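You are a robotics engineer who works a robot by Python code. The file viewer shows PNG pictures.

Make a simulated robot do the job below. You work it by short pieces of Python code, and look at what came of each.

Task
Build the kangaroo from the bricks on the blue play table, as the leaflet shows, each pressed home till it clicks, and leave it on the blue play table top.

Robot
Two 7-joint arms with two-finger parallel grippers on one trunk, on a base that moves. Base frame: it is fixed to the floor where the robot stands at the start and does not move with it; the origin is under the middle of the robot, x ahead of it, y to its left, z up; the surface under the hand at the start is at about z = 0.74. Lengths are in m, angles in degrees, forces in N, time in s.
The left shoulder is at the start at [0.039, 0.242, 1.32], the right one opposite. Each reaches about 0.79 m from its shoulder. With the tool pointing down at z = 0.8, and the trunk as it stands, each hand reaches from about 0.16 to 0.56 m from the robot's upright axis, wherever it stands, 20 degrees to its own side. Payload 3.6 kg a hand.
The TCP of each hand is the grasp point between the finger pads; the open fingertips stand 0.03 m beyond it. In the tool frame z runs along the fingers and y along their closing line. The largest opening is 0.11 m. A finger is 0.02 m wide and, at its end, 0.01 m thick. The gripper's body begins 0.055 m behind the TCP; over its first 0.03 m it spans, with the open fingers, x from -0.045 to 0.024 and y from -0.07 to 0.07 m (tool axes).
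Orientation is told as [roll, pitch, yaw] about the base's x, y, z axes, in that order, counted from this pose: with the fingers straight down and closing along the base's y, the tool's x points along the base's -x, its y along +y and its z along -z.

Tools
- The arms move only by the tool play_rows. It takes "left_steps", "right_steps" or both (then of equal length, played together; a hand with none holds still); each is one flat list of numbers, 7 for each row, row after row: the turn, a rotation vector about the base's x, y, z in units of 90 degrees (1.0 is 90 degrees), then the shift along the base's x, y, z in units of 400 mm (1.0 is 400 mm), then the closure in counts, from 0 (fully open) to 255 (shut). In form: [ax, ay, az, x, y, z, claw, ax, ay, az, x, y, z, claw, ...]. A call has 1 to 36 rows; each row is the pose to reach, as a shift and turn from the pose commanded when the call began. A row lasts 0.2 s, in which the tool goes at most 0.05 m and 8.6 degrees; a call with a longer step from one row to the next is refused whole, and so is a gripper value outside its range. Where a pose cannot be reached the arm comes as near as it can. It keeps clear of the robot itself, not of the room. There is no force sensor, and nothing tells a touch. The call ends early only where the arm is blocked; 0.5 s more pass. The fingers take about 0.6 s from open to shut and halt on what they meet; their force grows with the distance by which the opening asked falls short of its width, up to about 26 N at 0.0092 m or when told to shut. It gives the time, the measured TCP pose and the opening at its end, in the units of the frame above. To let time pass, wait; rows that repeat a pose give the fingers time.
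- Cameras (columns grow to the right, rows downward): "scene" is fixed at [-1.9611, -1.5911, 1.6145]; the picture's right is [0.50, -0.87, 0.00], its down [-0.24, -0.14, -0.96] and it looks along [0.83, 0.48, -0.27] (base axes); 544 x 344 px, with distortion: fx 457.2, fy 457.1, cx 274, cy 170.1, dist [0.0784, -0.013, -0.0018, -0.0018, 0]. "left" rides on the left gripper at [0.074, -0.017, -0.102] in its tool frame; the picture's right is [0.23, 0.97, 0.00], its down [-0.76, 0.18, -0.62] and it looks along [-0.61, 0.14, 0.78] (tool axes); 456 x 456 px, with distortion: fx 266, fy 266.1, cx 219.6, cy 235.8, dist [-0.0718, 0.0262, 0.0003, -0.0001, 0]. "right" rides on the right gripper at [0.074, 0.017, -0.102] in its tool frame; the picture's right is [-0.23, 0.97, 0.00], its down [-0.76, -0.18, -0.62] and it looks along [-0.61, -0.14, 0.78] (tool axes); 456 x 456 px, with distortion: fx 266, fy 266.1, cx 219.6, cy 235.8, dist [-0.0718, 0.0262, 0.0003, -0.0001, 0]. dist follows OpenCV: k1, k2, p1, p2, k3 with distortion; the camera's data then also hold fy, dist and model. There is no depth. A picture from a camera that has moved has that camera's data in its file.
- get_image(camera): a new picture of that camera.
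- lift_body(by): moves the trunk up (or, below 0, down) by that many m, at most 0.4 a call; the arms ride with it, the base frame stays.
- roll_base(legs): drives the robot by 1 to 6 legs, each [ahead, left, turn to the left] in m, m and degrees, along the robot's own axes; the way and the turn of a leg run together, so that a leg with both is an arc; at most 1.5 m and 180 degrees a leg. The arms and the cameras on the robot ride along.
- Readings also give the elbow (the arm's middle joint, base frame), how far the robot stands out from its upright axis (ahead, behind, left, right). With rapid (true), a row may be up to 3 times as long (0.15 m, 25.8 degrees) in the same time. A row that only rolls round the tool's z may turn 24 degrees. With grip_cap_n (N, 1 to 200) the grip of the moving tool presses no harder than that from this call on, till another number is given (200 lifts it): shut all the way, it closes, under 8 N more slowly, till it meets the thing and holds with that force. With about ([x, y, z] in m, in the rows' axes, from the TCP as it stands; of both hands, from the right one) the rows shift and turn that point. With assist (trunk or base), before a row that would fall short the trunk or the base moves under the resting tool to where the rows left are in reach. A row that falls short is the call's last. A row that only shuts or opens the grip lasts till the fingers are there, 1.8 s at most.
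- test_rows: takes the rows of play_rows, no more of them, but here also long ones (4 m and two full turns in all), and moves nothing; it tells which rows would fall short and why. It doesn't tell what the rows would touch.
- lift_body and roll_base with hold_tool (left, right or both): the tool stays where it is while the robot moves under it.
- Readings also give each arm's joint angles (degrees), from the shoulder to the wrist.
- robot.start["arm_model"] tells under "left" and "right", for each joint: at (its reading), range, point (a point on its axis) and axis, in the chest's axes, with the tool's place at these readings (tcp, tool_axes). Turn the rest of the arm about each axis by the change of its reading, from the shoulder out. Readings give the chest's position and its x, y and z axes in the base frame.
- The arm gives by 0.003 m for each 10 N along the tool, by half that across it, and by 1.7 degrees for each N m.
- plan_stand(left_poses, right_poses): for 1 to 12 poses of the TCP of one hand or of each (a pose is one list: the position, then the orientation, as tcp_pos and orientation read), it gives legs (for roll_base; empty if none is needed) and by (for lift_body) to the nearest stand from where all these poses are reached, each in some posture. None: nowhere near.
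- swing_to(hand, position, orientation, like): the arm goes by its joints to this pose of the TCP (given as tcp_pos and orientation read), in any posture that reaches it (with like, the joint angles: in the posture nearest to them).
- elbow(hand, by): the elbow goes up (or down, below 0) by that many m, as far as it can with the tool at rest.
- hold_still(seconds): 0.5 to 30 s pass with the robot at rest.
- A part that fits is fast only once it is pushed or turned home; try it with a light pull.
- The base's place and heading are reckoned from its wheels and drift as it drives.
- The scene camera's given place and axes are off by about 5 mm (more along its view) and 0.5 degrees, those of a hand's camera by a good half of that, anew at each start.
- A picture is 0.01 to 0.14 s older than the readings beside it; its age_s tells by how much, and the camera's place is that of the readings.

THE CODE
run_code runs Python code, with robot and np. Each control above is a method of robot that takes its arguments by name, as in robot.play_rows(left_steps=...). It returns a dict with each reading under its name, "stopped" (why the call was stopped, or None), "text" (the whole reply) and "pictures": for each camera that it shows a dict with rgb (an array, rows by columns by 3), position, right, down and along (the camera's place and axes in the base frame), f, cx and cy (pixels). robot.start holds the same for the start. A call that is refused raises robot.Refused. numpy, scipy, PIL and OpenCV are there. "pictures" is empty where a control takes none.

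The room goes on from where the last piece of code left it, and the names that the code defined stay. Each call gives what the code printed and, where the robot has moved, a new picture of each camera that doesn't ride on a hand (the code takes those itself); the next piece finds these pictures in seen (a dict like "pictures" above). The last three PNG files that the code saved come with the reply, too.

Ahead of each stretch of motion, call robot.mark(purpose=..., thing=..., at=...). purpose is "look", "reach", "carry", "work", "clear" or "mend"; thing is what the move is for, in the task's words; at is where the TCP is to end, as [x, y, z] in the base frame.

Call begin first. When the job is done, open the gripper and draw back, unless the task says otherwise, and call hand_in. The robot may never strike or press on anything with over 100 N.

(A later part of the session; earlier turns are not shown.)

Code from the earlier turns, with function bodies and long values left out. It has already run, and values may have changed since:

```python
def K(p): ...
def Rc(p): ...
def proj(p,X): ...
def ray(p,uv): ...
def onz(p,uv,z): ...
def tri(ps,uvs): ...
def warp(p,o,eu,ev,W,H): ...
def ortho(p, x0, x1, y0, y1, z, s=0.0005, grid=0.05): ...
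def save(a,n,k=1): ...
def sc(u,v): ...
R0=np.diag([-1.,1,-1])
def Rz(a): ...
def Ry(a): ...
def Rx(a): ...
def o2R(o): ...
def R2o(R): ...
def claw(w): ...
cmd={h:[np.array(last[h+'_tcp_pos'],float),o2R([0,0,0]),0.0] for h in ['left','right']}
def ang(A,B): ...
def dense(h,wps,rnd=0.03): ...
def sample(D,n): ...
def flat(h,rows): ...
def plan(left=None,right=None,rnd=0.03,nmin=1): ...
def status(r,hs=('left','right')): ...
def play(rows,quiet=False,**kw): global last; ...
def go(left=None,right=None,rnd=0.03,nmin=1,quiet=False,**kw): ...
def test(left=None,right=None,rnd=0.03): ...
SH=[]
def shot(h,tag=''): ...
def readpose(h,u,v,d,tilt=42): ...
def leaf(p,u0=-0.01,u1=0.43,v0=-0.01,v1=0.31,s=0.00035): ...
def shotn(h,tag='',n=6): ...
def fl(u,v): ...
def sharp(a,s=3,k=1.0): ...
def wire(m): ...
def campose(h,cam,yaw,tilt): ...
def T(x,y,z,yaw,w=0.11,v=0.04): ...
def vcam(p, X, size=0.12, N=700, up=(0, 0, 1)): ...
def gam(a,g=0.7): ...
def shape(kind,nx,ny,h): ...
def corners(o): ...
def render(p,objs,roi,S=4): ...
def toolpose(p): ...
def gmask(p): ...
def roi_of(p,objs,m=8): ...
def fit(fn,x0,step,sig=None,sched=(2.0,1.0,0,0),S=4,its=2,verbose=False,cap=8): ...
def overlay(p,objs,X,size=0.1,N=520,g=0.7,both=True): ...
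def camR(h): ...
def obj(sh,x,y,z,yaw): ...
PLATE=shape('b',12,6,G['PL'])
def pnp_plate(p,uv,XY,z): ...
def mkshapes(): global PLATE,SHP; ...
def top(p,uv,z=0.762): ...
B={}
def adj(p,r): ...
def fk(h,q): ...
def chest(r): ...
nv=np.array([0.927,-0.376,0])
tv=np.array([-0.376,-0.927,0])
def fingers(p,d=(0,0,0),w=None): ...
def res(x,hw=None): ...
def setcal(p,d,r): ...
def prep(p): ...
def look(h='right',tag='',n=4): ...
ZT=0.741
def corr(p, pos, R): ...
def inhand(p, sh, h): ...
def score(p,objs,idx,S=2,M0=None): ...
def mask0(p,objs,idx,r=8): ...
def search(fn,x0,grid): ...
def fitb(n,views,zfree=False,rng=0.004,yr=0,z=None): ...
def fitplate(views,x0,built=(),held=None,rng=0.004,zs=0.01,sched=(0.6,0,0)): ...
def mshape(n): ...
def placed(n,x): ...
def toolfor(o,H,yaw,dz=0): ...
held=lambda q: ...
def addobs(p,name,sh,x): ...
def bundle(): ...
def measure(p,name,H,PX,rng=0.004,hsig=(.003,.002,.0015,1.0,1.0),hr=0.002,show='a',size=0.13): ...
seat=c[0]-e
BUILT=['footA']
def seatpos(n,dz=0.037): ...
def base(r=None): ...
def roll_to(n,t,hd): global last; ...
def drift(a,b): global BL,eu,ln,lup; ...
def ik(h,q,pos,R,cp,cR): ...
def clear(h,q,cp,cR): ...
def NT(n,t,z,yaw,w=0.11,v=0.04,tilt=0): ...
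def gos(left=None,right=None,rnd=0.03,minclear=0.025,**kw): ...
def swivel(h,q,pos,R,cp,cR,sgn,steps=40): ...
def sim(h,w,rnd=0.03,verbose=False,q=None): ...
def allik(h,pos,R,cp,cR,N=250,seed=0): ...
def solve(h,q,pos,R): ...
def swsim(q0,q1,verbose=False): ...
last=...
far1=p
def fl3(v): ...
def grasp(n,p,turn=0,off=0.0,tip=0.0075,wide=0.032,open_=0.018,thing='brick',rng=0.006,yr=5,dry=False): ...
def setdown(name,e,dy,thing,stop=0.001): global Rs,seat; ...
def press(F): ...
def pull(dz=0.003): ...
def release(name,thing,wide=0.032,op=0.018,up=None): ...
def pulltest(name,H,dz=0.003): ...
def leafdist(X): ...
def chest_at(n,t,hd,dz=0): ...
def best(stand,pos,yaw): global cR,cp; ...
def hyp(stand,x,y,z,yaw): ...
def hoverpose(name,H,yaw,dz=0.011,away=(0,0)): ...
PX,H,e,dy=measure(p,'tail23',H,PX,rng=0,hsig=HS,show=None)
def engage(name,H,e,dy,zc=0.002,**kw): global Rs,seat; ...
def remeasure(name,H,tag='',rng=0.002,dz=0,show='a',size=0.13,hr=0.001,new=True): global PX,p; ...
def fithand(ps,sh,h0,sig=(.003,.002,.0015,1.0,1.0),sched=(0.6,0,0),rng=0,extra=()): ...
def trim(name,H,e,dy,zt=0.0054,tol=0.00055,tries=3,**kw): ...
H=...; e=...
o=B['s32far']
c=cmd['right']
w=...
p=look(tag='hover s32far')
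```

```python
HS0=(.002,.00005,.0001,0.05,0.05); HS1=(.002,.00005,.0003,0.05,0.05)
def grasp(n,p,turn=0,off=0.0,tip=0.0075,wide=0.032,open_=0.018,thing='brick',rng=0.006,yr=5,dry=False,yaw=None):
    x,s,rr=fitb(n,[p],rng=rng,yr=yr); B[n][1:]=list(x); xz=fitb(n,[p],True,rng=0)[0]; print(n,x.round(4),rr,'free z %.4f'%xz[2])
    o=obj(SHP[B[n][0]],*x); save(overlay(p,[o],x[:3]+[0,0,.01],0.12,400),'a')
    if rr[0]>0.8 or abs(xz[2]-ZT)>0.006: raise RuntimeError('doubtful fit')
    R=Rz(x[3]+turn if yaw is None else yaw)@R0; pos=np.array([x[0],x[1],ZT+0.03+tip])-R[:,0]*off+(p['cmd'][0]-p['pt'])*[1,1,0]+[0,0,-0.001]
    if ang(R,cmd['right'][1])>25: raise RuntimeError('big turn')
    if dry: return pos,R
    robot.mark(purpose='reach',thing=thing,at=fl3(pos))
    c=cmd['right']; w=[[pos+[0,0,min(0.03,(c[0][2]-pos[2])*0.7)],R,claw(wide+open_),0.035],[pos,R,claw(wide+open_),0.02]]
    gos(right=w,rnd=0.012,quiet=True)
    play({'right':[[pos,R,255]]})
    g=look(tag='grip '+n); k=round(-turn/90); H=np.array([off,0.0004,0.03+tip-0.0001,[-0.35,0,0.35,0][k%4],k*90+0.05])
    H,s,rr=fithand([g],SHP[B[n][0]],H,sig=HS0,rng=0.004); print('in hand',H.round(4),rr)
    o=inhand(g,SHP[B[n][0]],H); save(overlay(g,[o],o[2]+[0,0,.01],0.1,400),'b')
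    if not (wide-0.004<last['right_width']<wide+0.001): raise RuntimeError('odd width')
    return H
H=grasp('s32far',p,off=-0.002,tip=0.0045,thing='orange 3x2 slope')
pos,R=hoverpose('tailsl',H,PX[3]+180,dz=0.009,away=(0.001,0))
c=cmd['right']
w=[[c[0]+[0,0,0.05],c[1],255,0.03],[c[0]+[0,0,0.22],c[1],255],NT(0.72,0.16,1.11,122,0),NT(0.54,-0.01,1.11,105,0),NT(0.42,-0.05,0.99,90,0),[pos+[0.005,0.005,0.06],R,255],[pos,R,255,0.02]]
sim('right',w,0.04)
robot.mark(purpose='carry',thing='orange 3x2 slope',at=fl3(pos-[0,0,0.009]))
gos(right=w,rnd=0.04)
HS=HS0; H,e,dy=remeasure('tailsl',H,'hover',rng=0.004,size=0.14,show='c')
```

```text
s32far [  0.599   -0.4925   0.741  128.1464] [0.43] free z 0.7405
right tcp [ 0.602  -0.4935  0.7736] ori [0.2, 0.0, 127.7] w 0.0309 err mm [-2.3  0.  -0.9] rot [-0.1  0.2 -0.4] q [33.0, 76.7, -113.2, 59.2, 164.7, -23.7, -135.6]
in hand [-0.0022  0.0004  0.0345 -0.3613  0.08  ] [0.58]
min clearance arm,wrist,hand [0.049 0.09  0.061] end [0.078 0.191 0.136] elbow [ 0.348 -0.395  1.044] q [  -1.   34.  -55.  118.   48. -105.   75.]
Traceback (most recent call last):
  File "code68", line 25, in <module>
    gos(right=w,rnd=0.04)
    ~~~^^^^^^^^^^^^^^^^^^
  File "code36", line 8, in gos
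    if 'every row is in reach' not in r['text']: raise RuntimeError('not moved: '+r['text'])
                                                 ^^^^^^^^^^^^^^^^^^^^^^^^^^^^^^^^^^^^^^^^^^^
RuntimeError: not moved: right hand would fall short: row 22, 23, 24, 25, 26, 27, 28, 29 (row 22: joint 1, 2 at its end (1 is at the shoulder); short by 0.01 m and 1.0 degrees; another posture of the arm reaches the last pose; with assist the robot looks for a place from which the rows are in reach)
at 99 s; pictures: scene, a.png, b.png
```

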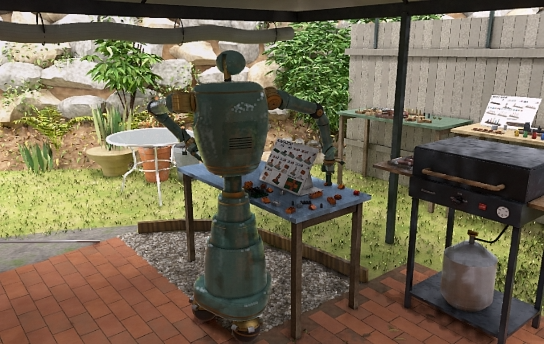

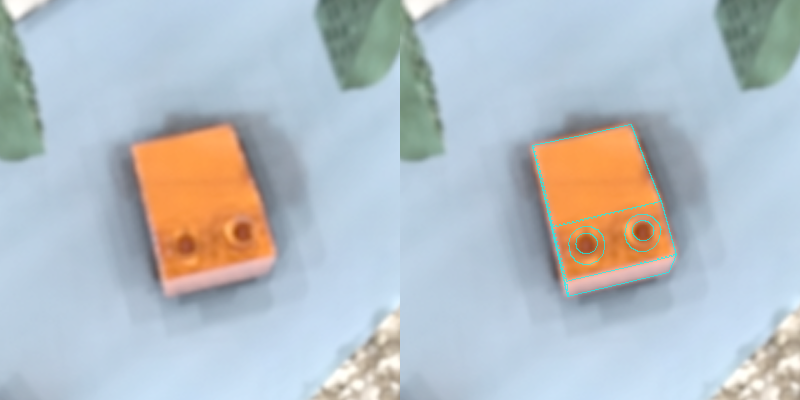

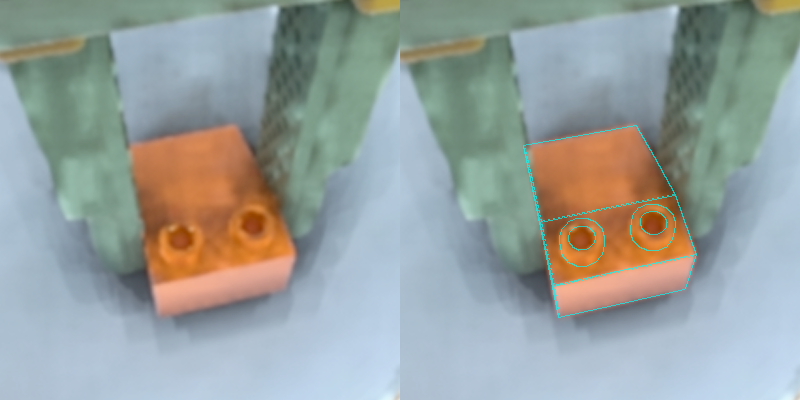

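```python
c=cmd['right']
w=[[c[0]+[0,0,0.07],c[1],255,0.03],NT(0.72,0.38,0.85,112,0),NT(0.58,0.42,0.85,102,0),NT(0.41,0.40,0.85,92,0),NT(0.37,0.2,0.85,78,0),[pos+[0,0,0.035],R,255],[pos,R,255,0.02]]
sim('right',w,0.04,True); test(right=w,rnd=0.04)
```

```text
[ 0.604 -0.494  0.786] [0.067 0.093 0.102] [ 0.485 -0.457  1.237] [  36.   79. -115.   62.  162.  -23. -134.]
[ 0.604 -0.494  0.811] [0.079 0.09  0.09 ] [ 0.483 -0.469  1.263] [  43.   84. -119.   69.  152.  -23. -126.]
[ 0.598 -0.504  0.837] [0.089 0.089 0.075] [ 0.474 -0.487  1.288] [  47.   90. -120.   74.  144.  -24. -120.]
[ 0.579 -0.534  0.846] [0.089 0.084 0.066] [ 0.467 -0.498  1.3  ] [  45.   93. -122.   76.  153.  -22. -128.]
[ 0.559 -0.567  0.848] [0.086 0.081 0.082] [ 0.46  -0.506  1.303] [  55.   95. -137.   75.  164.  -21. -141.]
[ 0.538 -0.599  0.849] [0.097 0.091 0.079] [ 0.442 -0.524  1.306] [  73.  100. -147.   75.  164.  -22. -141.]
[ 0.505 -0.618  0.85 ] [0.093 0.083 0.074] [ 0.42  -0.542  1.314] [  75.  105. -147.   78.  164.  -20. -140.]
[ 0.467 -0.617  0.85 ] [0.071 0.058 0.066] [ 0.406 -0.553  1.323] [  73.  109. -147.   85.  164.  -14. -142.]
[ 0.428 -0.613  0.85 ] [0.055 0.037 0.041] [ 0.391 -0.562  1.331] [  71.  112. -147.   92.  164.   -8. -145.]
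[ 0.39  -0.606  0.85 ] [0.047 0.021 0.023] [ 0.375 -0.571  1.339] [  71.  116. -147.   98.  162.   -2. -147.]
[ 0.354 -0.593  0.85 ] [0.039 0.005 0.013] [ 0.361 -0.577  1.346] [  71.  119. -147.  105.  159.    5. -149.]
[ 0.32  -0.575  0.85 ] [ 0.038 -0.013  0.002] [ 0.349 -0.582  1.351] [  71.  121. -147.  112.  156.   12. -150.]
[ 0.286 -0.556  0.85 ] [ 0.049 -0.022  0.007] [ 0.338 -0.585  1.355] [  70.  124. -147.  118.  150.   20. -150.]
[ 0.253 -0.536  0.85 ] [ 0.068 -0.004  0.   ] [ 0.335 -0.586  1.359] [  70.  124. -147.  125.  142.   29. -147.]
[ 0.236 -0.502  0.85 ] [0.096 0.036 0.   ] [ 0.43  -0.535  1.326] [  59.  103. -147.  132.  122.   54. -125.]
[ 0.241 -0.464  0.85 ] [0.105 0.105 0.047] [ 0.473 -0.462  1.214] [  30.   74. -147.  126.  127.   68. -110.]
[ 0.248 -0.426  0.85 ] [0.108 0.106 0.044] [ 0.478 -0.454  1.213] [  35.   73. -145.  130.  135.   68. -114.]
[ 0.256 -0.388  0.85 ] [0.109 0.113 0.051] [ 0.485 -0.44   1.209] [  39.   72. -143.  133.  143.   70. -117.]
[ 0.263 -0.35   0.85 ] [0.108 0.122 0.059] [ 0.491 -0.422  1.202] [  43.   69. -140.  135.  151.   73. -119.]
[ 0.266 -0.312  0.849] [0.107 0.133 0.07 ] [ 0.497 -0.398  1.191] [  47.   65. -137.  136.  158.   76. -119.]
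[ 0.264 -0.273  0.848] [0.104 0.148 0.085] [ 0.5   -0.368  1.177] [  49.   59. -133.  136.  164.   79. -119.]
[ 0.261 -0.234  0.847] [0.103 0.165 0.104] [ 0.5   -0.336  1.165] [  51.   53. -129.  135.  164.   82. -119.]
[ 0.259 -0.196  0.846] [0.096 0.185 0.124] [ 0.497 -0.31   1.155] [  52.   49. -123.  133.  164.   85. -120.]
[ 0.256 -0.158  0.844] [0.086 0.202 0.142] [ 0.488 -0.296  1.14 ] [  49.   45. -115.  130.  164.   89. -124.]
[ 0.254 -0.133  0.835] [0.071 0.206 0.143] [ 0.472 -0.301  1.119] [  42.   43. -104.  126.  164.   93. -131.]
[ 0.254 -0.125  0.82 ] [0.058 0.198 0.132] [ 0.451 -0.32   1.096] [  32.   42.  -94.  121.  164.   94. -138.]
[ 0.254 -0.125  0.809] [0.053 0.189 0.124] [ 0.429 -0.341  1.079] [  23.   41.  -84.  119.  164.   95. -145.]
min clearance arm,wrist,hand [ 0.038 -0.022  0.   ] end [0.053 0.189 0.124] elbow [ 0.429 -0.341  1.079] q [  23.   41.  -84.  119.  164.   95. -145.]
27 rows: every row is in reach
at 99 s; pictures: scene
```

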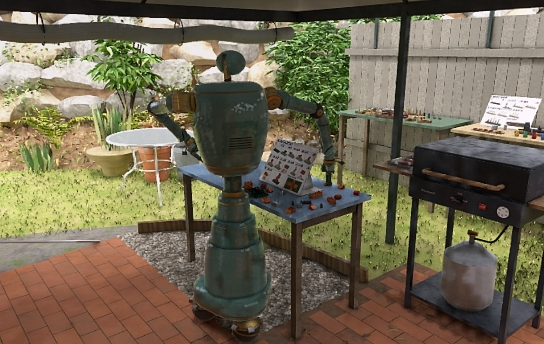

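```python
c=cmd['right']; gos(right=[[c[0]+[0,0,0.065],c[1],255,0.03]])
b0=base(); cp0,cR0=chest(last); q=last['right_joint angles']; nt=np.r_[b0[:2],0]@np.c_[nv,tv]
for s_ in np.linspace(0,1,7):
    cp,cR=chest_at(nt[0]+(0.078-nt[0])*s_,nt[1]+(0.185-nt[1])*s_,b0[2]+(33-b0[2])*s_); print(clear('right',q,cp,cR)[0].round(3),((cR@fk('right',q)[0]+cp)@np.c_[nv,tv]).round(3),((cR@fk('left',last['left_joint angles'])[0]+cp)@np.c_[nv,tv]).round(3))
```

```text
right tcp [ 0.6029 -0.4939  0.8386] ori [0.3, 0.0, 127.7] w 0.0309 err mm [-1.4 -0.4 -0.9] rot [-0.2  0.2 -0.4] q [46.1, 90.4, -116.5, 75.1, 137.9, -25.9, -114.2]
[0.09  0.089 0.074] [0.745 0.231] [ 0.133 -0.227]
[0.087 0.086 0.07 ] [0.739 0.27 ] [ 0.153 -0.219]
[0.083 0.081 0.077] [0.733 0.309] [ 0.172 -0.21 ]
[0.085 0.083 0.097] [0.724 0.348] [ 0.191 -0.2  ]
[0.097 0.094 0.104] [0.713 0.386] [ 0.21  -0.189]
[0.117 0.113 0.122] [0.701 0.423] [ 0.228 -0.177]
[0.141 0.137 0.14 ] [0.687 0.46 ] [ 0.246 -0.164]
at 101 s; pictures: scene
```

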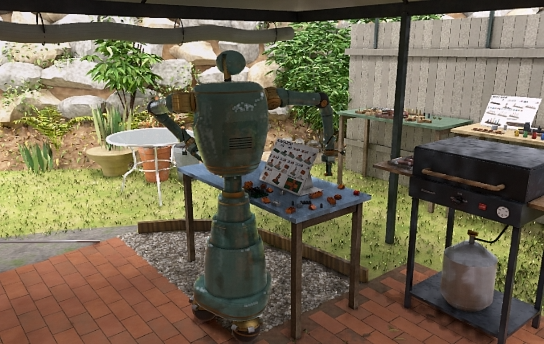

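```python
roll_to(0.078,0.185,33)
cp,cR=chest(last)
pos,R=hoverpose('tailsl',H,PX[3]+180,dz=0.014,away=(0.001,0))
w=[NT(0.56,0.44,0.845,102,0),NT(0.41,0.40,0.85,92,0),NT(0.36,0.2,0.85,78,0),[pos+[0,0,0.035],R,255],[pos,R,255,0.02]]
sim('right',w,0.04); test(right=w,rnd=0.04)
```

```text
leg [-0.02637941 -0.0103421 ] -17.9
clock: 102.3
left_tcp_pos: [0.2877, 0.0624, 0.9457]
left_orientation: [16.6, -51.3, -115.2]
left_width: 0.1099
left_joint angles: [84.7, 23.1, -128.4, 77.2, -35.4, 62.3, 31.0]
left_elbow: [0.0915, 0.2701, 1.2551]
right_tcp_pos: [0.4642, -0.6824, 0.8402]
right_orientation: [0.4, 0.1, 110.0]
right_width: 0.0309
right_joint angles: [46.0, 90.3, -116.5, 74.9, 138.3, -26.0, -114.5]
right_elbow: [0.3458, -0.6345, 1.2885]
trunk travel left (down, up): [-0.43, 0.333]
robot x, y, heading: [0.0034, -0.1986, 33.1]
stands out: [0.528, 0.305, 0.423, 0.753]
chest position: [0.0206, -0.1869, 1.316]
chest axes: [[0.8365, 0.545, -0.0573], [-0.5459, 0.8379, -0.0004], [0.0478, 0.0316, 0.9984]]
left tcp [0.2877 0.0624 0.9457] ori [16.6, -51.3, -115.2] w 0.1099 err mm [1.3 1.6 1.4] rot [-0.2  0.1 -0. ] q [84.7, 23.1, -128.4, 77.2, -35.4, 62.3, 31.0]
right tcp [ 0.4642 -0.6824  0.8402] ori [0.4, 0.1, 110.0] w 0.0309 err mm [-2.7 -1.1  0.7] rot [-0.2  0.3 -0.3] q [46.0, 90.3, -116.5, 74.9, 138.3, -26.0, -114.5]
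n,t [0.0778254 0.1828238]
min clearance arm,wrist,hand [0.105 0.096 0.048] end [0.105 0.194 0.137] elbow [ 0.419 -0.324  1.135] q [  59.   22. -116.  105.   67.  -79.   89.]
21 rows: every row is in reach
at 102 s; pictures: scene
```

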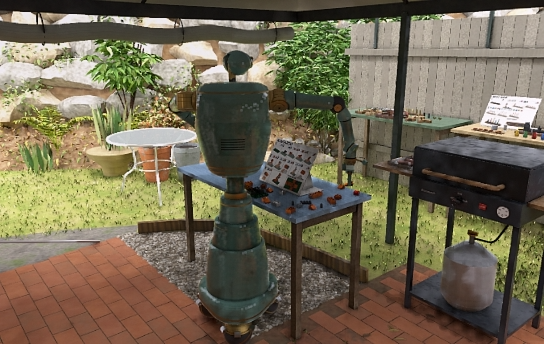

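```python
gos(right=w,rnd=0.04)
PXold=PX.copy()
HS=HS0; H,e,dy=remeasure('tailsl',H,'hover',rng=0.006,size=0.14,show='c'); drift(PXold,PX)
```

```text
right tcp [ 0.2515 -0.1268  0.8139] ori [0.2, -0.2, 68.2] w 0.0308 err mm [-2.2 -2.   0.2] rot [ 0.3  0.1 -0. ] q [44.7, 26.1, -99.2, 106.5, 65.2, -91.7, 82.8]
plate [   0.2394   -0.1565    0.7409 -111.7208] [0.58] hand [-1.700e-03  3.000e-04  3.430e-02 -3.708e-01  6.100e-02] [0.53] 
  brick - seat (plate X,Y,Z) mm [ 5.39 -1.8  14.75] yaw 0.03 lean [0.7  0.27] pt-cmd [-3.5 -0.8  1.9]
at 107 s; pictures: scene, c.png
```

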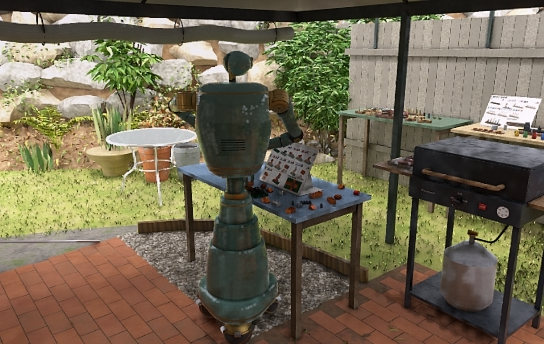

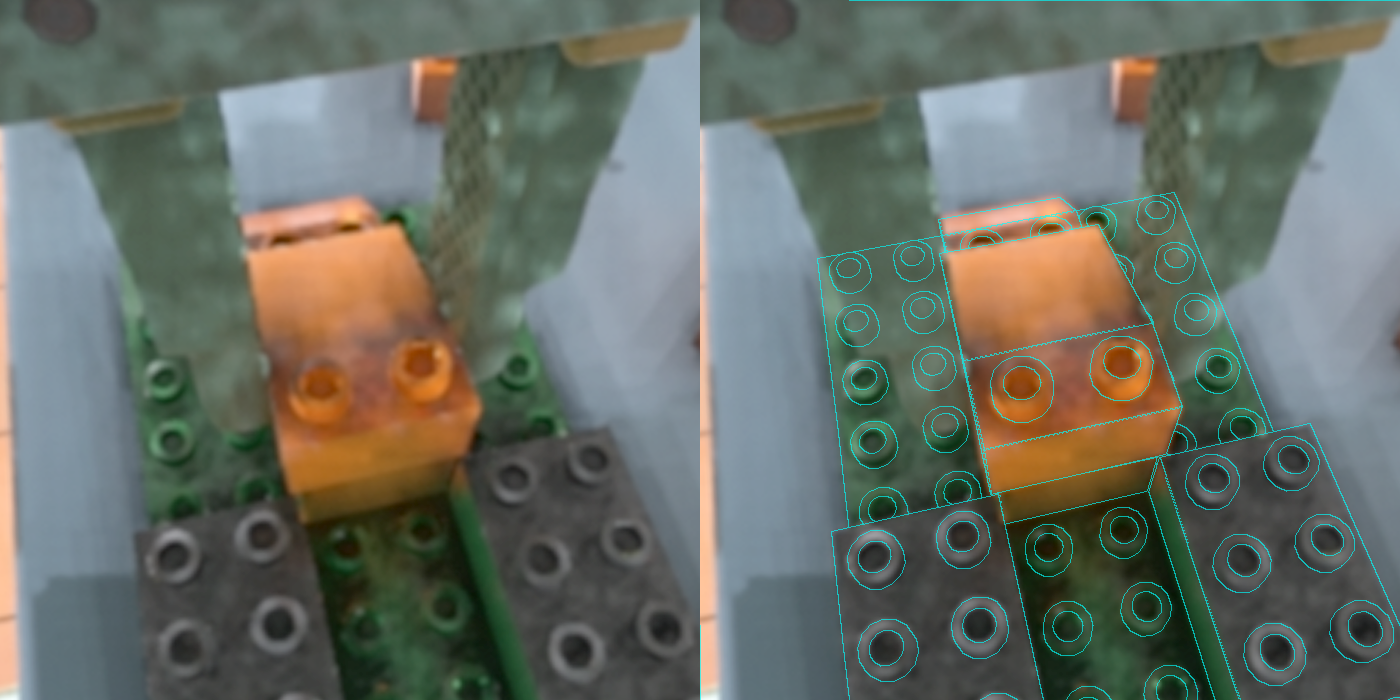

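```python
def fitin(name,H,e,dy,F,thing,dopull=True,**kw):
    global HS
    robot.mark(purpose='work',thing=thing,at=fl3(cmd['right'][0]-e))
    HS=HS0
    H,e,dy=trim(name,H,e,dy,**kw)
    H,e,dy=engage(name,H,e,dy,**kw)
    if np.linalg.norm(e[:2])>0.0005: print('NOT ALIGNED'); return H,e,dy,False
    HS=HS1; e0=e[2]
    press(F); H,e,dy=remeasure(name,H,'press',show='b',**kw)
    if e[2]>0.001: print('NOT HOME'); return H,e,dy,False
    if not dopull: return H,e,dy,True
    H,e2=pulltest(name,H)
    ok=e2[2]-e[2]<0.0005; print('FAST' if ok else 'CAME OFF')
    return H,e2,dy,ok
H,e,dy,ok=fitin('tailsl',H,e,dy,24,'orange 3x2 slope')
```

```text
plate [   0.2403   -0.1562    0.7403 -111.6808] [0.55] hand [-0.0014  0.0004  0.034  -0.3891  0.0516] [0.49] 
  brick - seat (plate X,Y,Z) mm [ 0.4  -0.41  6.07] yaw 0.04 lean [0.7  0.24] pt-cmd [-2.8 -0.2  1.6]
plate [   0.24     -0.1572    0.7412 -111.6621] [0.55] hand [-0.0013  0.0004  0.0338 -0.3744  0.085 ] [0.5] 
  brick - seat (plate X,Y,Z) mm [-0.13  0.29  4.94] yaw 0.07 lean [0.59 0.26] pt-cmd [-2.5 -0.9  1.8]
right tcp [ 0.256  -0.1216  0.8022] ori [0.2, -0.3, 68.0] w 0.0308 err mm [-1.3 -1.   1.3] rot [ 0.4  0.1 -0.1] q [44.2, 25.1, -99.0, 103.3, 64.3, -89.6, 80.6]
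plate [   0.2393   -0.1574    0.7396 -111.7873] [0.57] hand [-0.0014  0.0004  0.0338 -0.3479  0.0565] [0.49] 
  brick - seat (plate X,Y,Z) mm [ 0.19 -0.04  4.19] yaw 0.05 lean [0.65 0.27] pt-cmd [-3.3 -1.4  2.3]
right tcp [ 0.2547 -0.1214  0.8001] ori [0.1, -0.2, 68.0] w 0.0309 err mm [-2.6 -0.8  8.4] rot [ 0.2  0.  -0.1] q [43.9, 24.8, -98.9, 102.3, 64.1, -89.1, 79.9]
plate [   0.2393   -0.1579    0.7419 -111.7509] [0.57] hand [-0.0013  0.0004  0.0336 -0.3574  0.0491] [0.52] 
  brick - seat (plate X,Y,Z) mm [ 0.25 -0.07  1.11] yaw 0.06 lean [0.66 0.22] pt-cmd [-3.4 -1.9 10.5]
NOT HOME
at 110 s; pictures: scene, a.png, b.png
```

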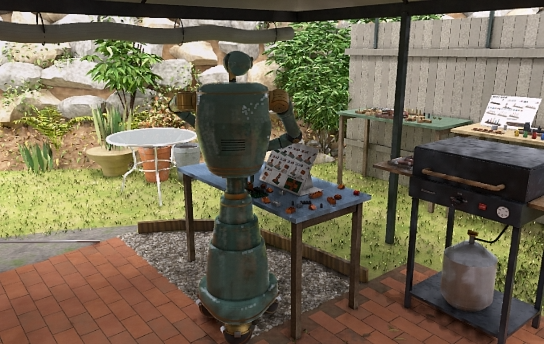

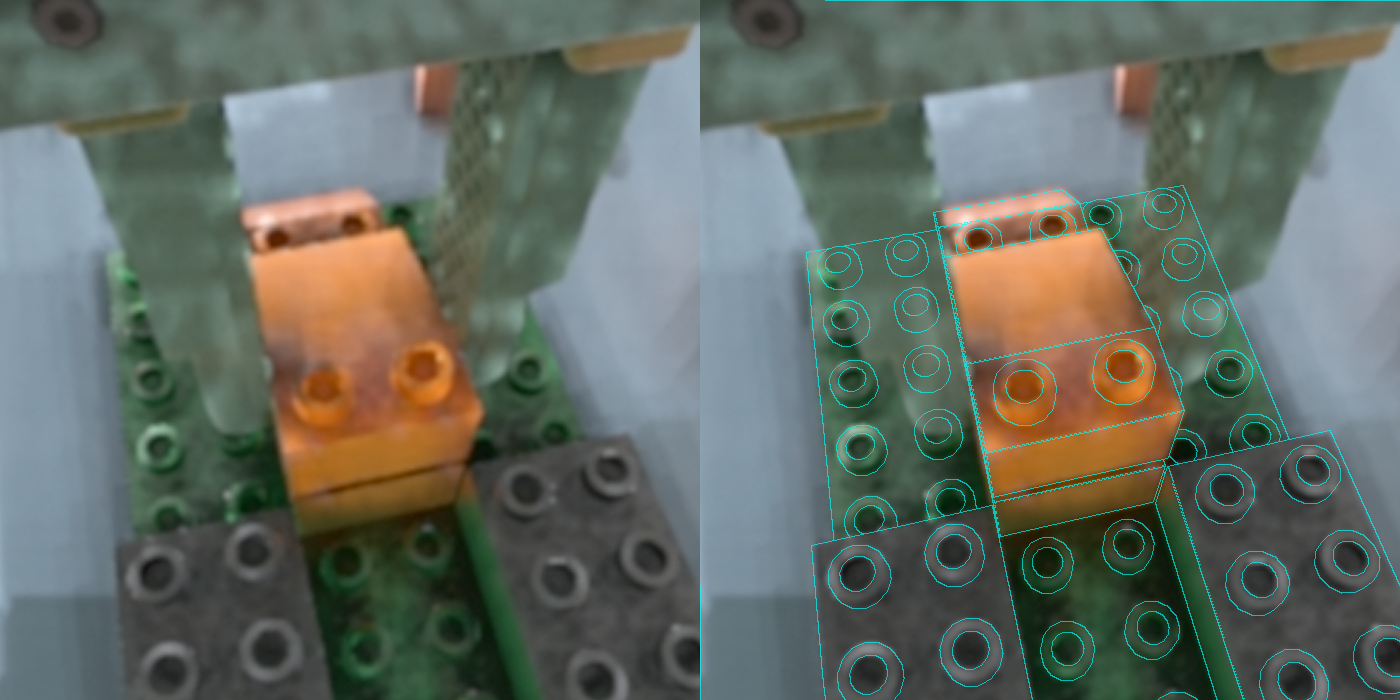

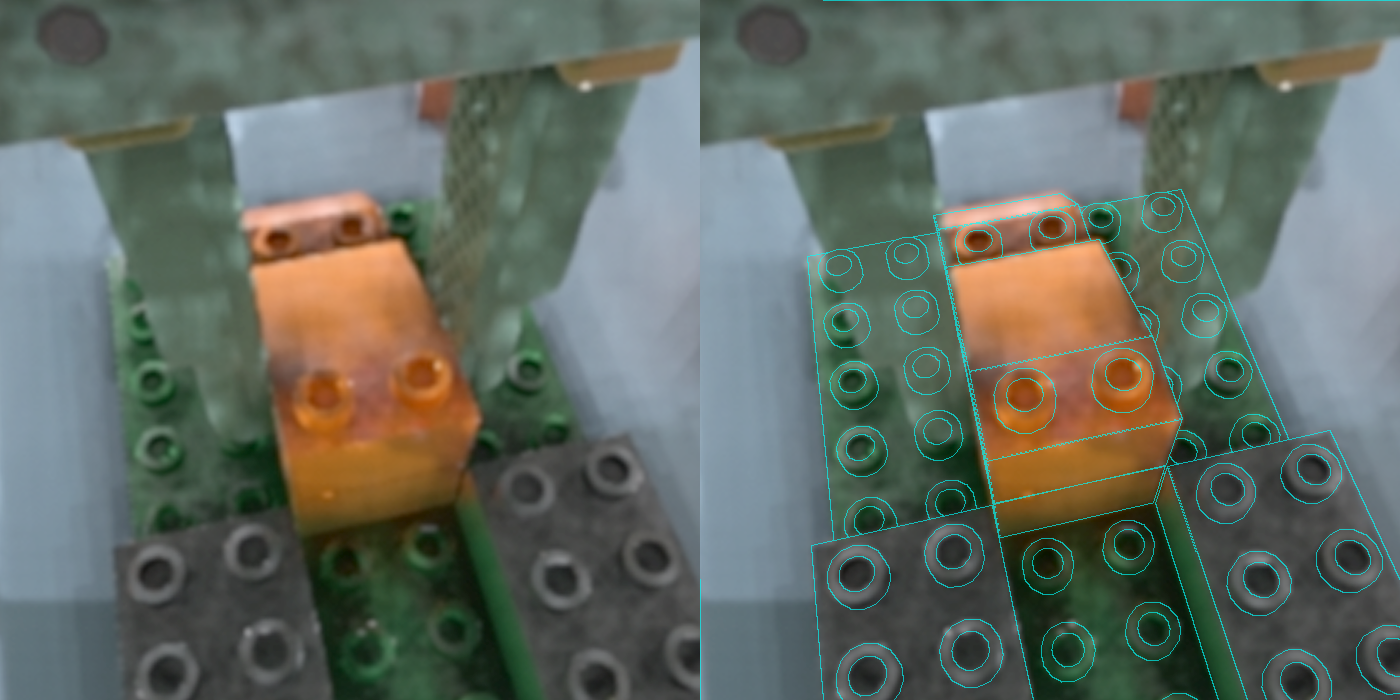

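```python
HS0=(.002,.00005,.00001,0.02,0.05); HS1=(.002,.00005,.0001,0.02,0.05); HS=HS1
seat=seat+[0,0,0.0003]
H,e2=pulltest('tailsl',H); print(e2[2]-e[2])
def fitin(name,H,e,dy,F,thing,dopull=True,**kw):
    global HS
    robot.mark(purpose='work',thing=thing,at=fl3(cmd['right'][0]-e))
    HS=HS0
    H,e,dy=trim(name,H,e,dy,**kw)
    H,e,dy=engage(name,H,e,dy,**kw)
    if np.linalg.norm(e[:2])>0.0005: print('NOT ALIGNED'); return H,e,dy,False
    HS=HS1; e0=e[2]
    press(F); H,e,dy=remeasure(name,H,'press',show='b',**kw); print('travel %.2f'%((e0-e[2])*1e3))
    if e[2]>0.0007 and e0-e[2]<0.0027: print('NOT HOME'); return H,e,dy,False
    if not dopull: return H,e,dy,True
    H,e2=pulltest(name,H)
    ok=e2[2]-e[2]<0.0005; print('FAST' if ok else 'CAME OFF')
    return H,e2,dy,ok
if e2[2]-e[2]<0.0005: release('tailsl','orange 3x2 slope',op=0.014)
B['o22l']=['22',0.352,-0.165,ZT,15]
for q in SH:
    if q['h']=='right' and q['tag'] in('standC','hover tail23','after footA','far survey'):
        print(q['tag'],proj(q,np.array([0.352,-0.165,0.75])))
x,s,rr=fitb('o22l',[far1],rng=0.008,yr=15); print(x,rr); B['o22l'][1:]=list(x)
save(overlay(far1,[obj(SHP['22'],*x)],x[:3],0.1,400),'a')
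for n in B: print(n,B[n][0],np.round(B[n][1:],3))
```

```text
right tcp [ 0.2537 -0.1216  0.8013] ori [0.2, -0.2, 68.2] w 0.0308 err mm [-3.6 -1.  -0.9] rot [0.3 0.1 0.1] q [44.5, 24.9, -99.9, 102.6, 64.0, -88.4, 80.3]
plate [   0.2391   -0.1569    0.7425 -111.819 ] [0.57] hand [-0.0013  0.0004  0.0337 -0.3478  0.0406] [0.52] 
  brick - seat (plate X,Y,Z) mm [ 0.21 -0.06  0.97] yaw 0.06 lean [0.57 0.37] pt-cmd [-3.4 -0.9  0.5]
-0.00013504220161686398
after footA [133.90351404 217.90212815]
far survey [362.6723276  126.58084683]
standC [70.00064959 11.28321686]
hover tail23 [ 54.54511438 205.3926242 ]
[ 0.35652401 -0.16356743  0.741      13.14069865] [0.49]
dark1 24 [ 0.197 -0.377  0.741 42.038]
sl32a s32 [   0.138   -0.31     0.741 -124.234]
lg23 23 [ 0.118 -0.385  0.741 67.77 ]
lg22 22 [ 0.307 -0.326  0.741 -4.404]
o26 26 [  0.358  -0.518   0.741 -14.927]
plate24 p24 [  0.228  -0.516   0.741 -62.534]
r1 r [ 0.166 -0.466  0.741 -0.813]
r2 r [ 0.206 -0.62   0.741 -0.813]
g12 12 [ 0.149 -0.51   0.741 66.176]
s22a s22 [  0.16   -0.588   0.741 -99.723]
o23far 23 [  0.665  -0.285   0.741 127.757]
s22far s22 [  0.641  -0.423   0.741 133.053]
dark2 24 [  0.482  -0.609   0.741 105.015]
s22c s22 [  0.576  -0.589   0.741 158.778]
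o22r 22 [  0.386  -0.643   0.741 -19.414]
o24 24 [ 0.311 -0.633  0.741 41.346]
s32far s32 [  0.599  -0.49    0.741 128.204]
s22l s22 [  0.307  -0.233   0.741 -98.44 ]
o22l 22 [ 0.357 -0.164  0.741 13.141]
at 112 s; pictures: scene, c.png, a.png
```

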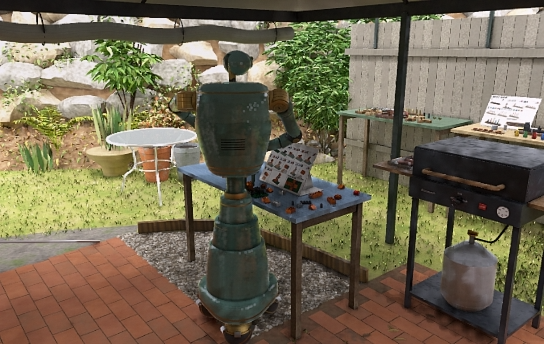

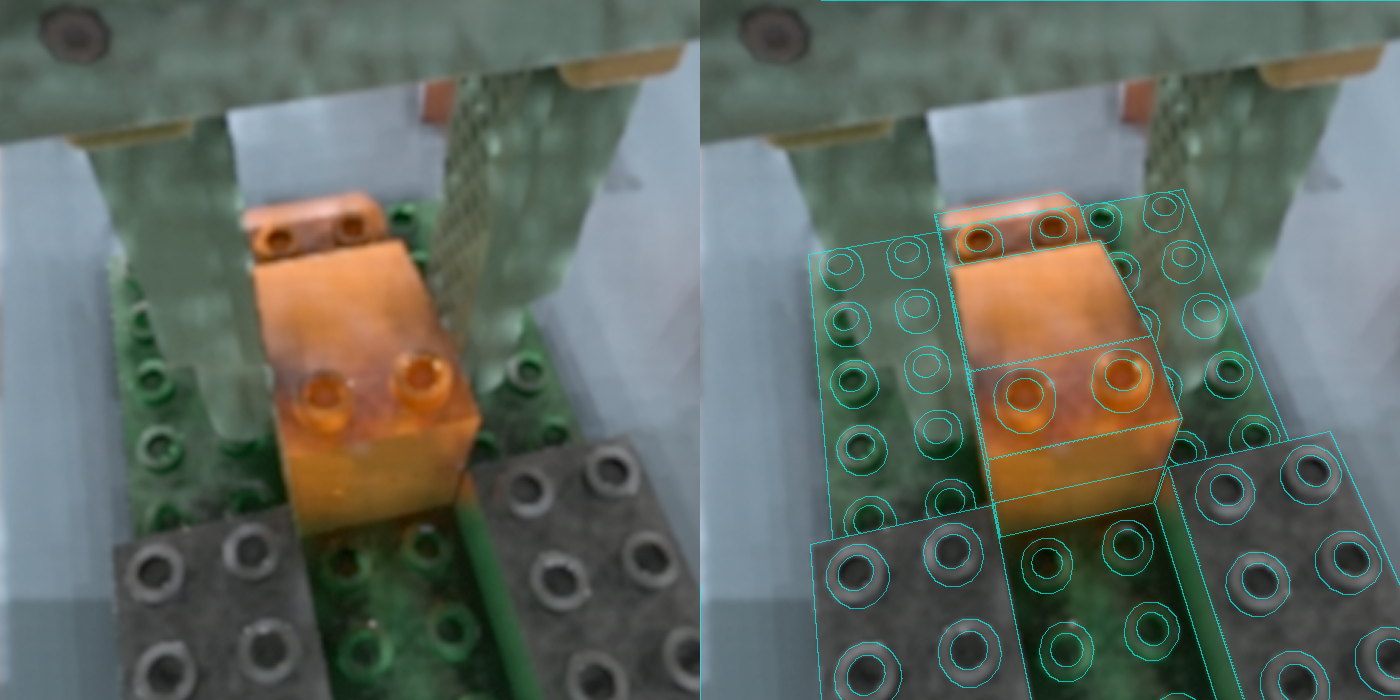

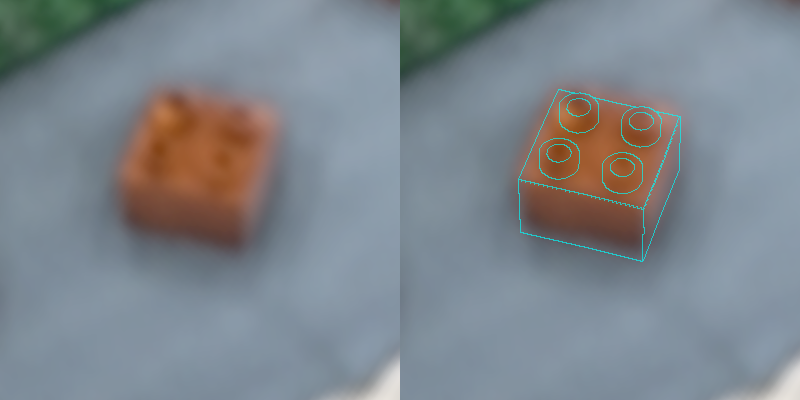

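```python
def fitin(name,H,e,dy,F,thing,dopull=True,**kw):
    global HS,seat
    robot.mark(purpose='work',thing=thing,at=fl3(cmd['right'][0]-e))
    HS=HS0
    H,e,dy=trim(name,H,e,dy,**kw)
    H,e,dy=engage(name,H,e,dy,**kw)
    if np.linalg.norm(e[:2])>0.0005: print('NOT ALIGNED'); return H,e,dy,False
    HS=HS1; e0=e[2]
    press(F); H,e,dy=remeasure(name,H,'press',show='b',**kw); print('travel %.2f'%((e0-e[2])*1e3))
    if e[2]>0.0007 and e0-e[2]<0.0027: print('NOT HOME'); return H,e,dy,False
    seat=seat+[0,0,e[2]-0.0002]
    if not dopull: return H,e,dy,True
    H,e2=pulltest(name,H)
    ok=e2[2]-e[2]<0.0005; print('FAST' if ok else 'CAME OFF')
    return H,e2,dy,ok
def bias(k=5):
    qs=[q for q in SH if q['h']=='right' and 'cmd' in q and q['tag'].split(' ')[0] in('hover','trim','pull')][-k:]
    return np.median([q['pt']-q['cmd'][0] for q in qs],0)*[1,1,0]
def hoverpose(name,H,yaw,dz=0.011,away=(0,0)):
    tg=placed(name,PX); R=Rz(yaw)@R0; return tg[2]+[0,0,dz-0.001]-R@H[:3]+Rz(PX[3])@[away[0],away[1],0]-bias(),R
o=B['o22l']; c=cmd['right']
w=[[c[0]+[0,0,0.035],c[1],c[2]],T(o[1],o[2],0.84,o[4]+90,0.06)]
sim('right',w+[T(o[1],o[2],0.775,o[4]+90,0.06)])
robot.mark(purpose='reach',thing='orange 2x2 brick',at=fl3([o[1],o[2],0.775]))
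gos(right=w,rnd=0.02)
p=look(tag='hover o22l'); B['o22l'][4]+=90
H=grasp('o22l',p,tip=0.0045,thing='orange 2x2 brick')
pos,R=hoverpose('legA',H,PX[3]+180,dz=0.009,away=(0.003,0)); c=cmd['right']
w=[[c[0]+[0,0,0.06],c[1],255],[pos+[0,0,0.04],R,255],[pos,R,255,0.02]]
robot.mark(purpose='carry',thing='orange 2x2 brick',at=fl3(pos-[0,0,0.009]))
gos(right=w,rnd=0.02)
HS=HS0; H,e,dy=remeasure('legA',H,'hover',rng=0.004,size=0.14,show='c')
```

```text
min clearance arm,wrist,hand [0.078 0.078 0.028] end [0.078 0.078 0.029] elbow [ 0.413 -0.4    1.122] q [  49.   34. -101.   94.   66.  -72.   25.]
right tcp [ 0.352  -0.1653  0.8401] ori [0.4, -0.3, 102.9] w 0.06 err mm [-4.5 -1.7  0.1] rot [ 0.2  0.5 -0.2] q [54.8, 39.5, -100.0, 107.6, 72.4, -81.7, 32.3]
o22l [  0.3548  -0.1632   0.741  103.8842] [0.58] free z 0.7399
right tcp [ 0.3552 -0.1642  0.7767] ori [0.2, -0.2, 103.4] w 0.0307 err mm [-3.4 -2.   2.2] rot [ 0.1  0.2 -0.5] q [48.7, 34.7, -100.2, 94.3, 66.1, -72.3, 24.6]
in hand [ 0.0005  0.0004  0.0344 -0.3489  0.0065] [0.72]
right tcp [ 0.2087 -0.1472  0.8086] ori [0.4, 0.3, 68.1] w 0.0307 err mm [-3.8  0.4 -1.3] rot [-0.1  0.5 -0.2] q [40.5, 25.7, -101.7, 109.8, 60.9, -94.3, 88.8]
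plate [   0.2396   -0.1563    0.7409 -111.6698] [0.61] hand [ 0.0006  0.0005  0.0344 -0.3506  0.0203] [0.64] 
  brick - seat (plate X,Y,Z) mm [4.11 0.85 9.54] yaw 0.03 lean [0.23 0.29] pt-cmd [-2.5 -0.6  0.6]
at 119 s; pictures: scene, a.png, b.png, c.png
```

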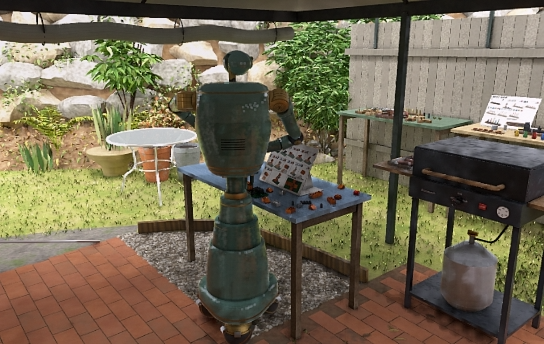

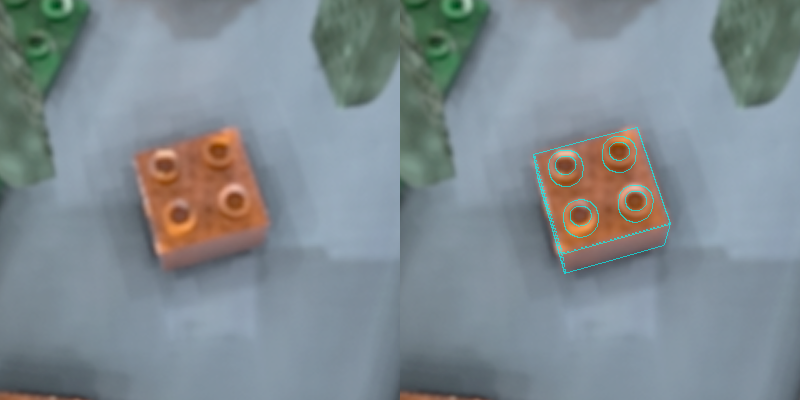

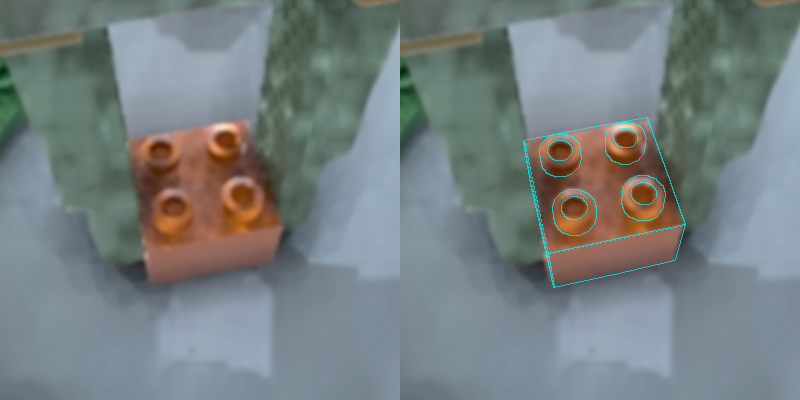

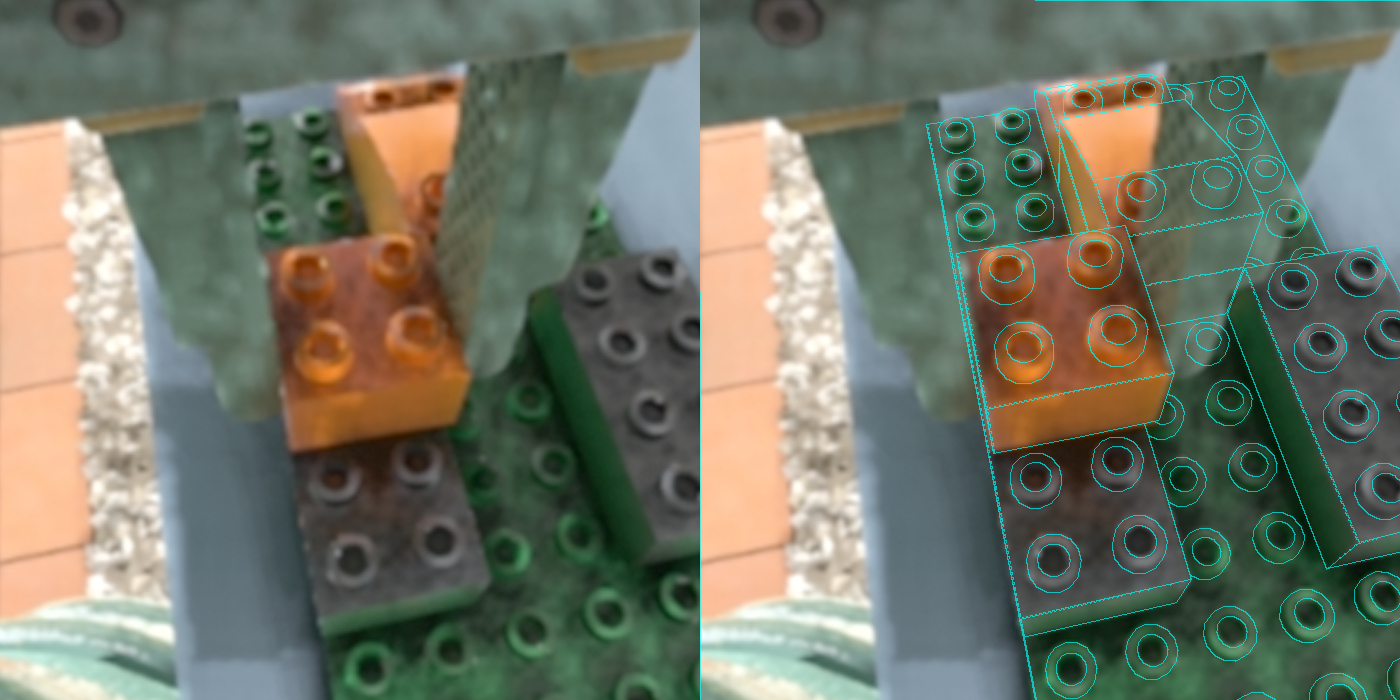

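```python
def refineH(name,H):
    g=[q for q in SH if q['tag'].startswith('grip')][-1]; sh=mshape(name)[0]; sg=(.003,.00005,.003,0.02,0.05)
    a=fithand([g],sh,H,sig=sg)[0]; b=fithand([p],sh,H,sig=sg,extra=[obj(PLATE,*PX)]+[placed(m,PX) for m in BUILT])[0]
    z=0.4*H[2]+0.15*(g['pt'][2]-0.7407)+0.2*a[2]+0.25*(b[2]+0.0003)
    print('H z: planned %.1f, reading %.1f, grip picture %.1f, hover picture %.1f -> %.1f'%tuple(1e3*np.array([H[2],g['pt'][2]-0.7407,a[2],b[2],z])))
    H=np.array(H); H[0]-=(z-H[2])*0.6; H[2]=z
    return remeasure(name,H,new=False,rng=0,show=None,hr=0)
H,e,dy=refineH('legA',H)
H,e,dy,ok=fitin('legA',H,e,dy,17,'orange 2x2 brick')
```

```text
H z: planned 34.4, reading 37.4, grip picture 35.5, hover picture 35.2 -> 35.3
plate [   0.2396   -0.1563    0.7409 -111.6698] [0.61] hand [ 1.000e-04  4.000e-04  3.530e-02 -3.491e-01  1.270e-02] [0.62] 
  brick - seat (plate X,Y,Z) mm [3.59 0.9  8.6 ] yaw 0.02 lean [0.23 0.29] pt-cmd [-2.5 -0.6  0.6]
plate [   0.2394   -0.1562    0.7406 -111.7803] [0.58] hand [ 1.00e-04  4.00e-04  3.53e-02 -3.49e-01  7.80e-03] [0.59] 
  brick - seat (plate X,Y,Z) mm [ 0.38 -0.36  5.95] yaw 0.06 lean [0.16 0.44] pt-cmd [-3.  -0.3  0.8]
right tcp [ 0.2116 -0.1454  0.8042] ori [0.3, 0.3, 68.2] w 0.0307 err mm [-1.7 -1.3  1.2] rot [-0.2  0.4 -0. ] q [40.4, 25.0, -101.6, 108.3, 60.7, -93.5, 87.8]
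plate [   0.24     -0.1555    0.7416 -111.8451] [0.59] hand [ 1.000e-04  4.000e-04  3.530e-02 -3.479e-01  1.090e-02] [0.58] 
  brick - seat (plate X,Y,Z) mm [0.12 0.17 4.17] yaw 0.28 lean [0.17 0.41] pt-cmd [-2.3  0.2  3.8]
right tcp [ 0.2102 -0.1457  0.8013] ori [0.3, 0.2, 68.2] w 0.0306 err mm [-3.1 -1.6  5.4] rot [-0.1  0.4 -0. ] q [40.1, 24.9, -101.6, 107.6, 60.2, -92.8, 87.4]
plate [   0.2396   -0.1564    0.7398 -111.897 ] [0.6] hand [-1.000e-04  4.000e-04  3.540e-02 -3.488e-01  3.650e-02] [0.67] 
  brick - seat (plate X,Y,Z) mm [ 0.02 -0.01  0.89] yaw 0.33 lean [0.28 0.35] pt-cmd [-2.9 -0.6  5.8]
travel 3.28
right tcp [ 0.2113 -0.1438  0.8032] ori [0.4, 0.3, 68.2] w 0.0306 err mm [-2.   0.3 -1.4] rot [-0.1  0.5 -0. ] q [40.2, 25.0, -101.4, 108.2, 60.7, -93.4, 87.7]
plate [   0.2397   -0.1571    0.7425 -112.1092] [0.59] hand [-1.000e-04  4.000e-04  3.540e-02 -3.494e-01  3.500e-02] [0.68] 
  brick - seat (plate X,Y,Z) mm [-0.03  0.    0.88] yaw 0.35 lean [0.11 0.42] pt-cmd [-2.6 -1.1 -0.3]
FAST
at 122 s; pictures: scene, a.png, b.png, c.png
```

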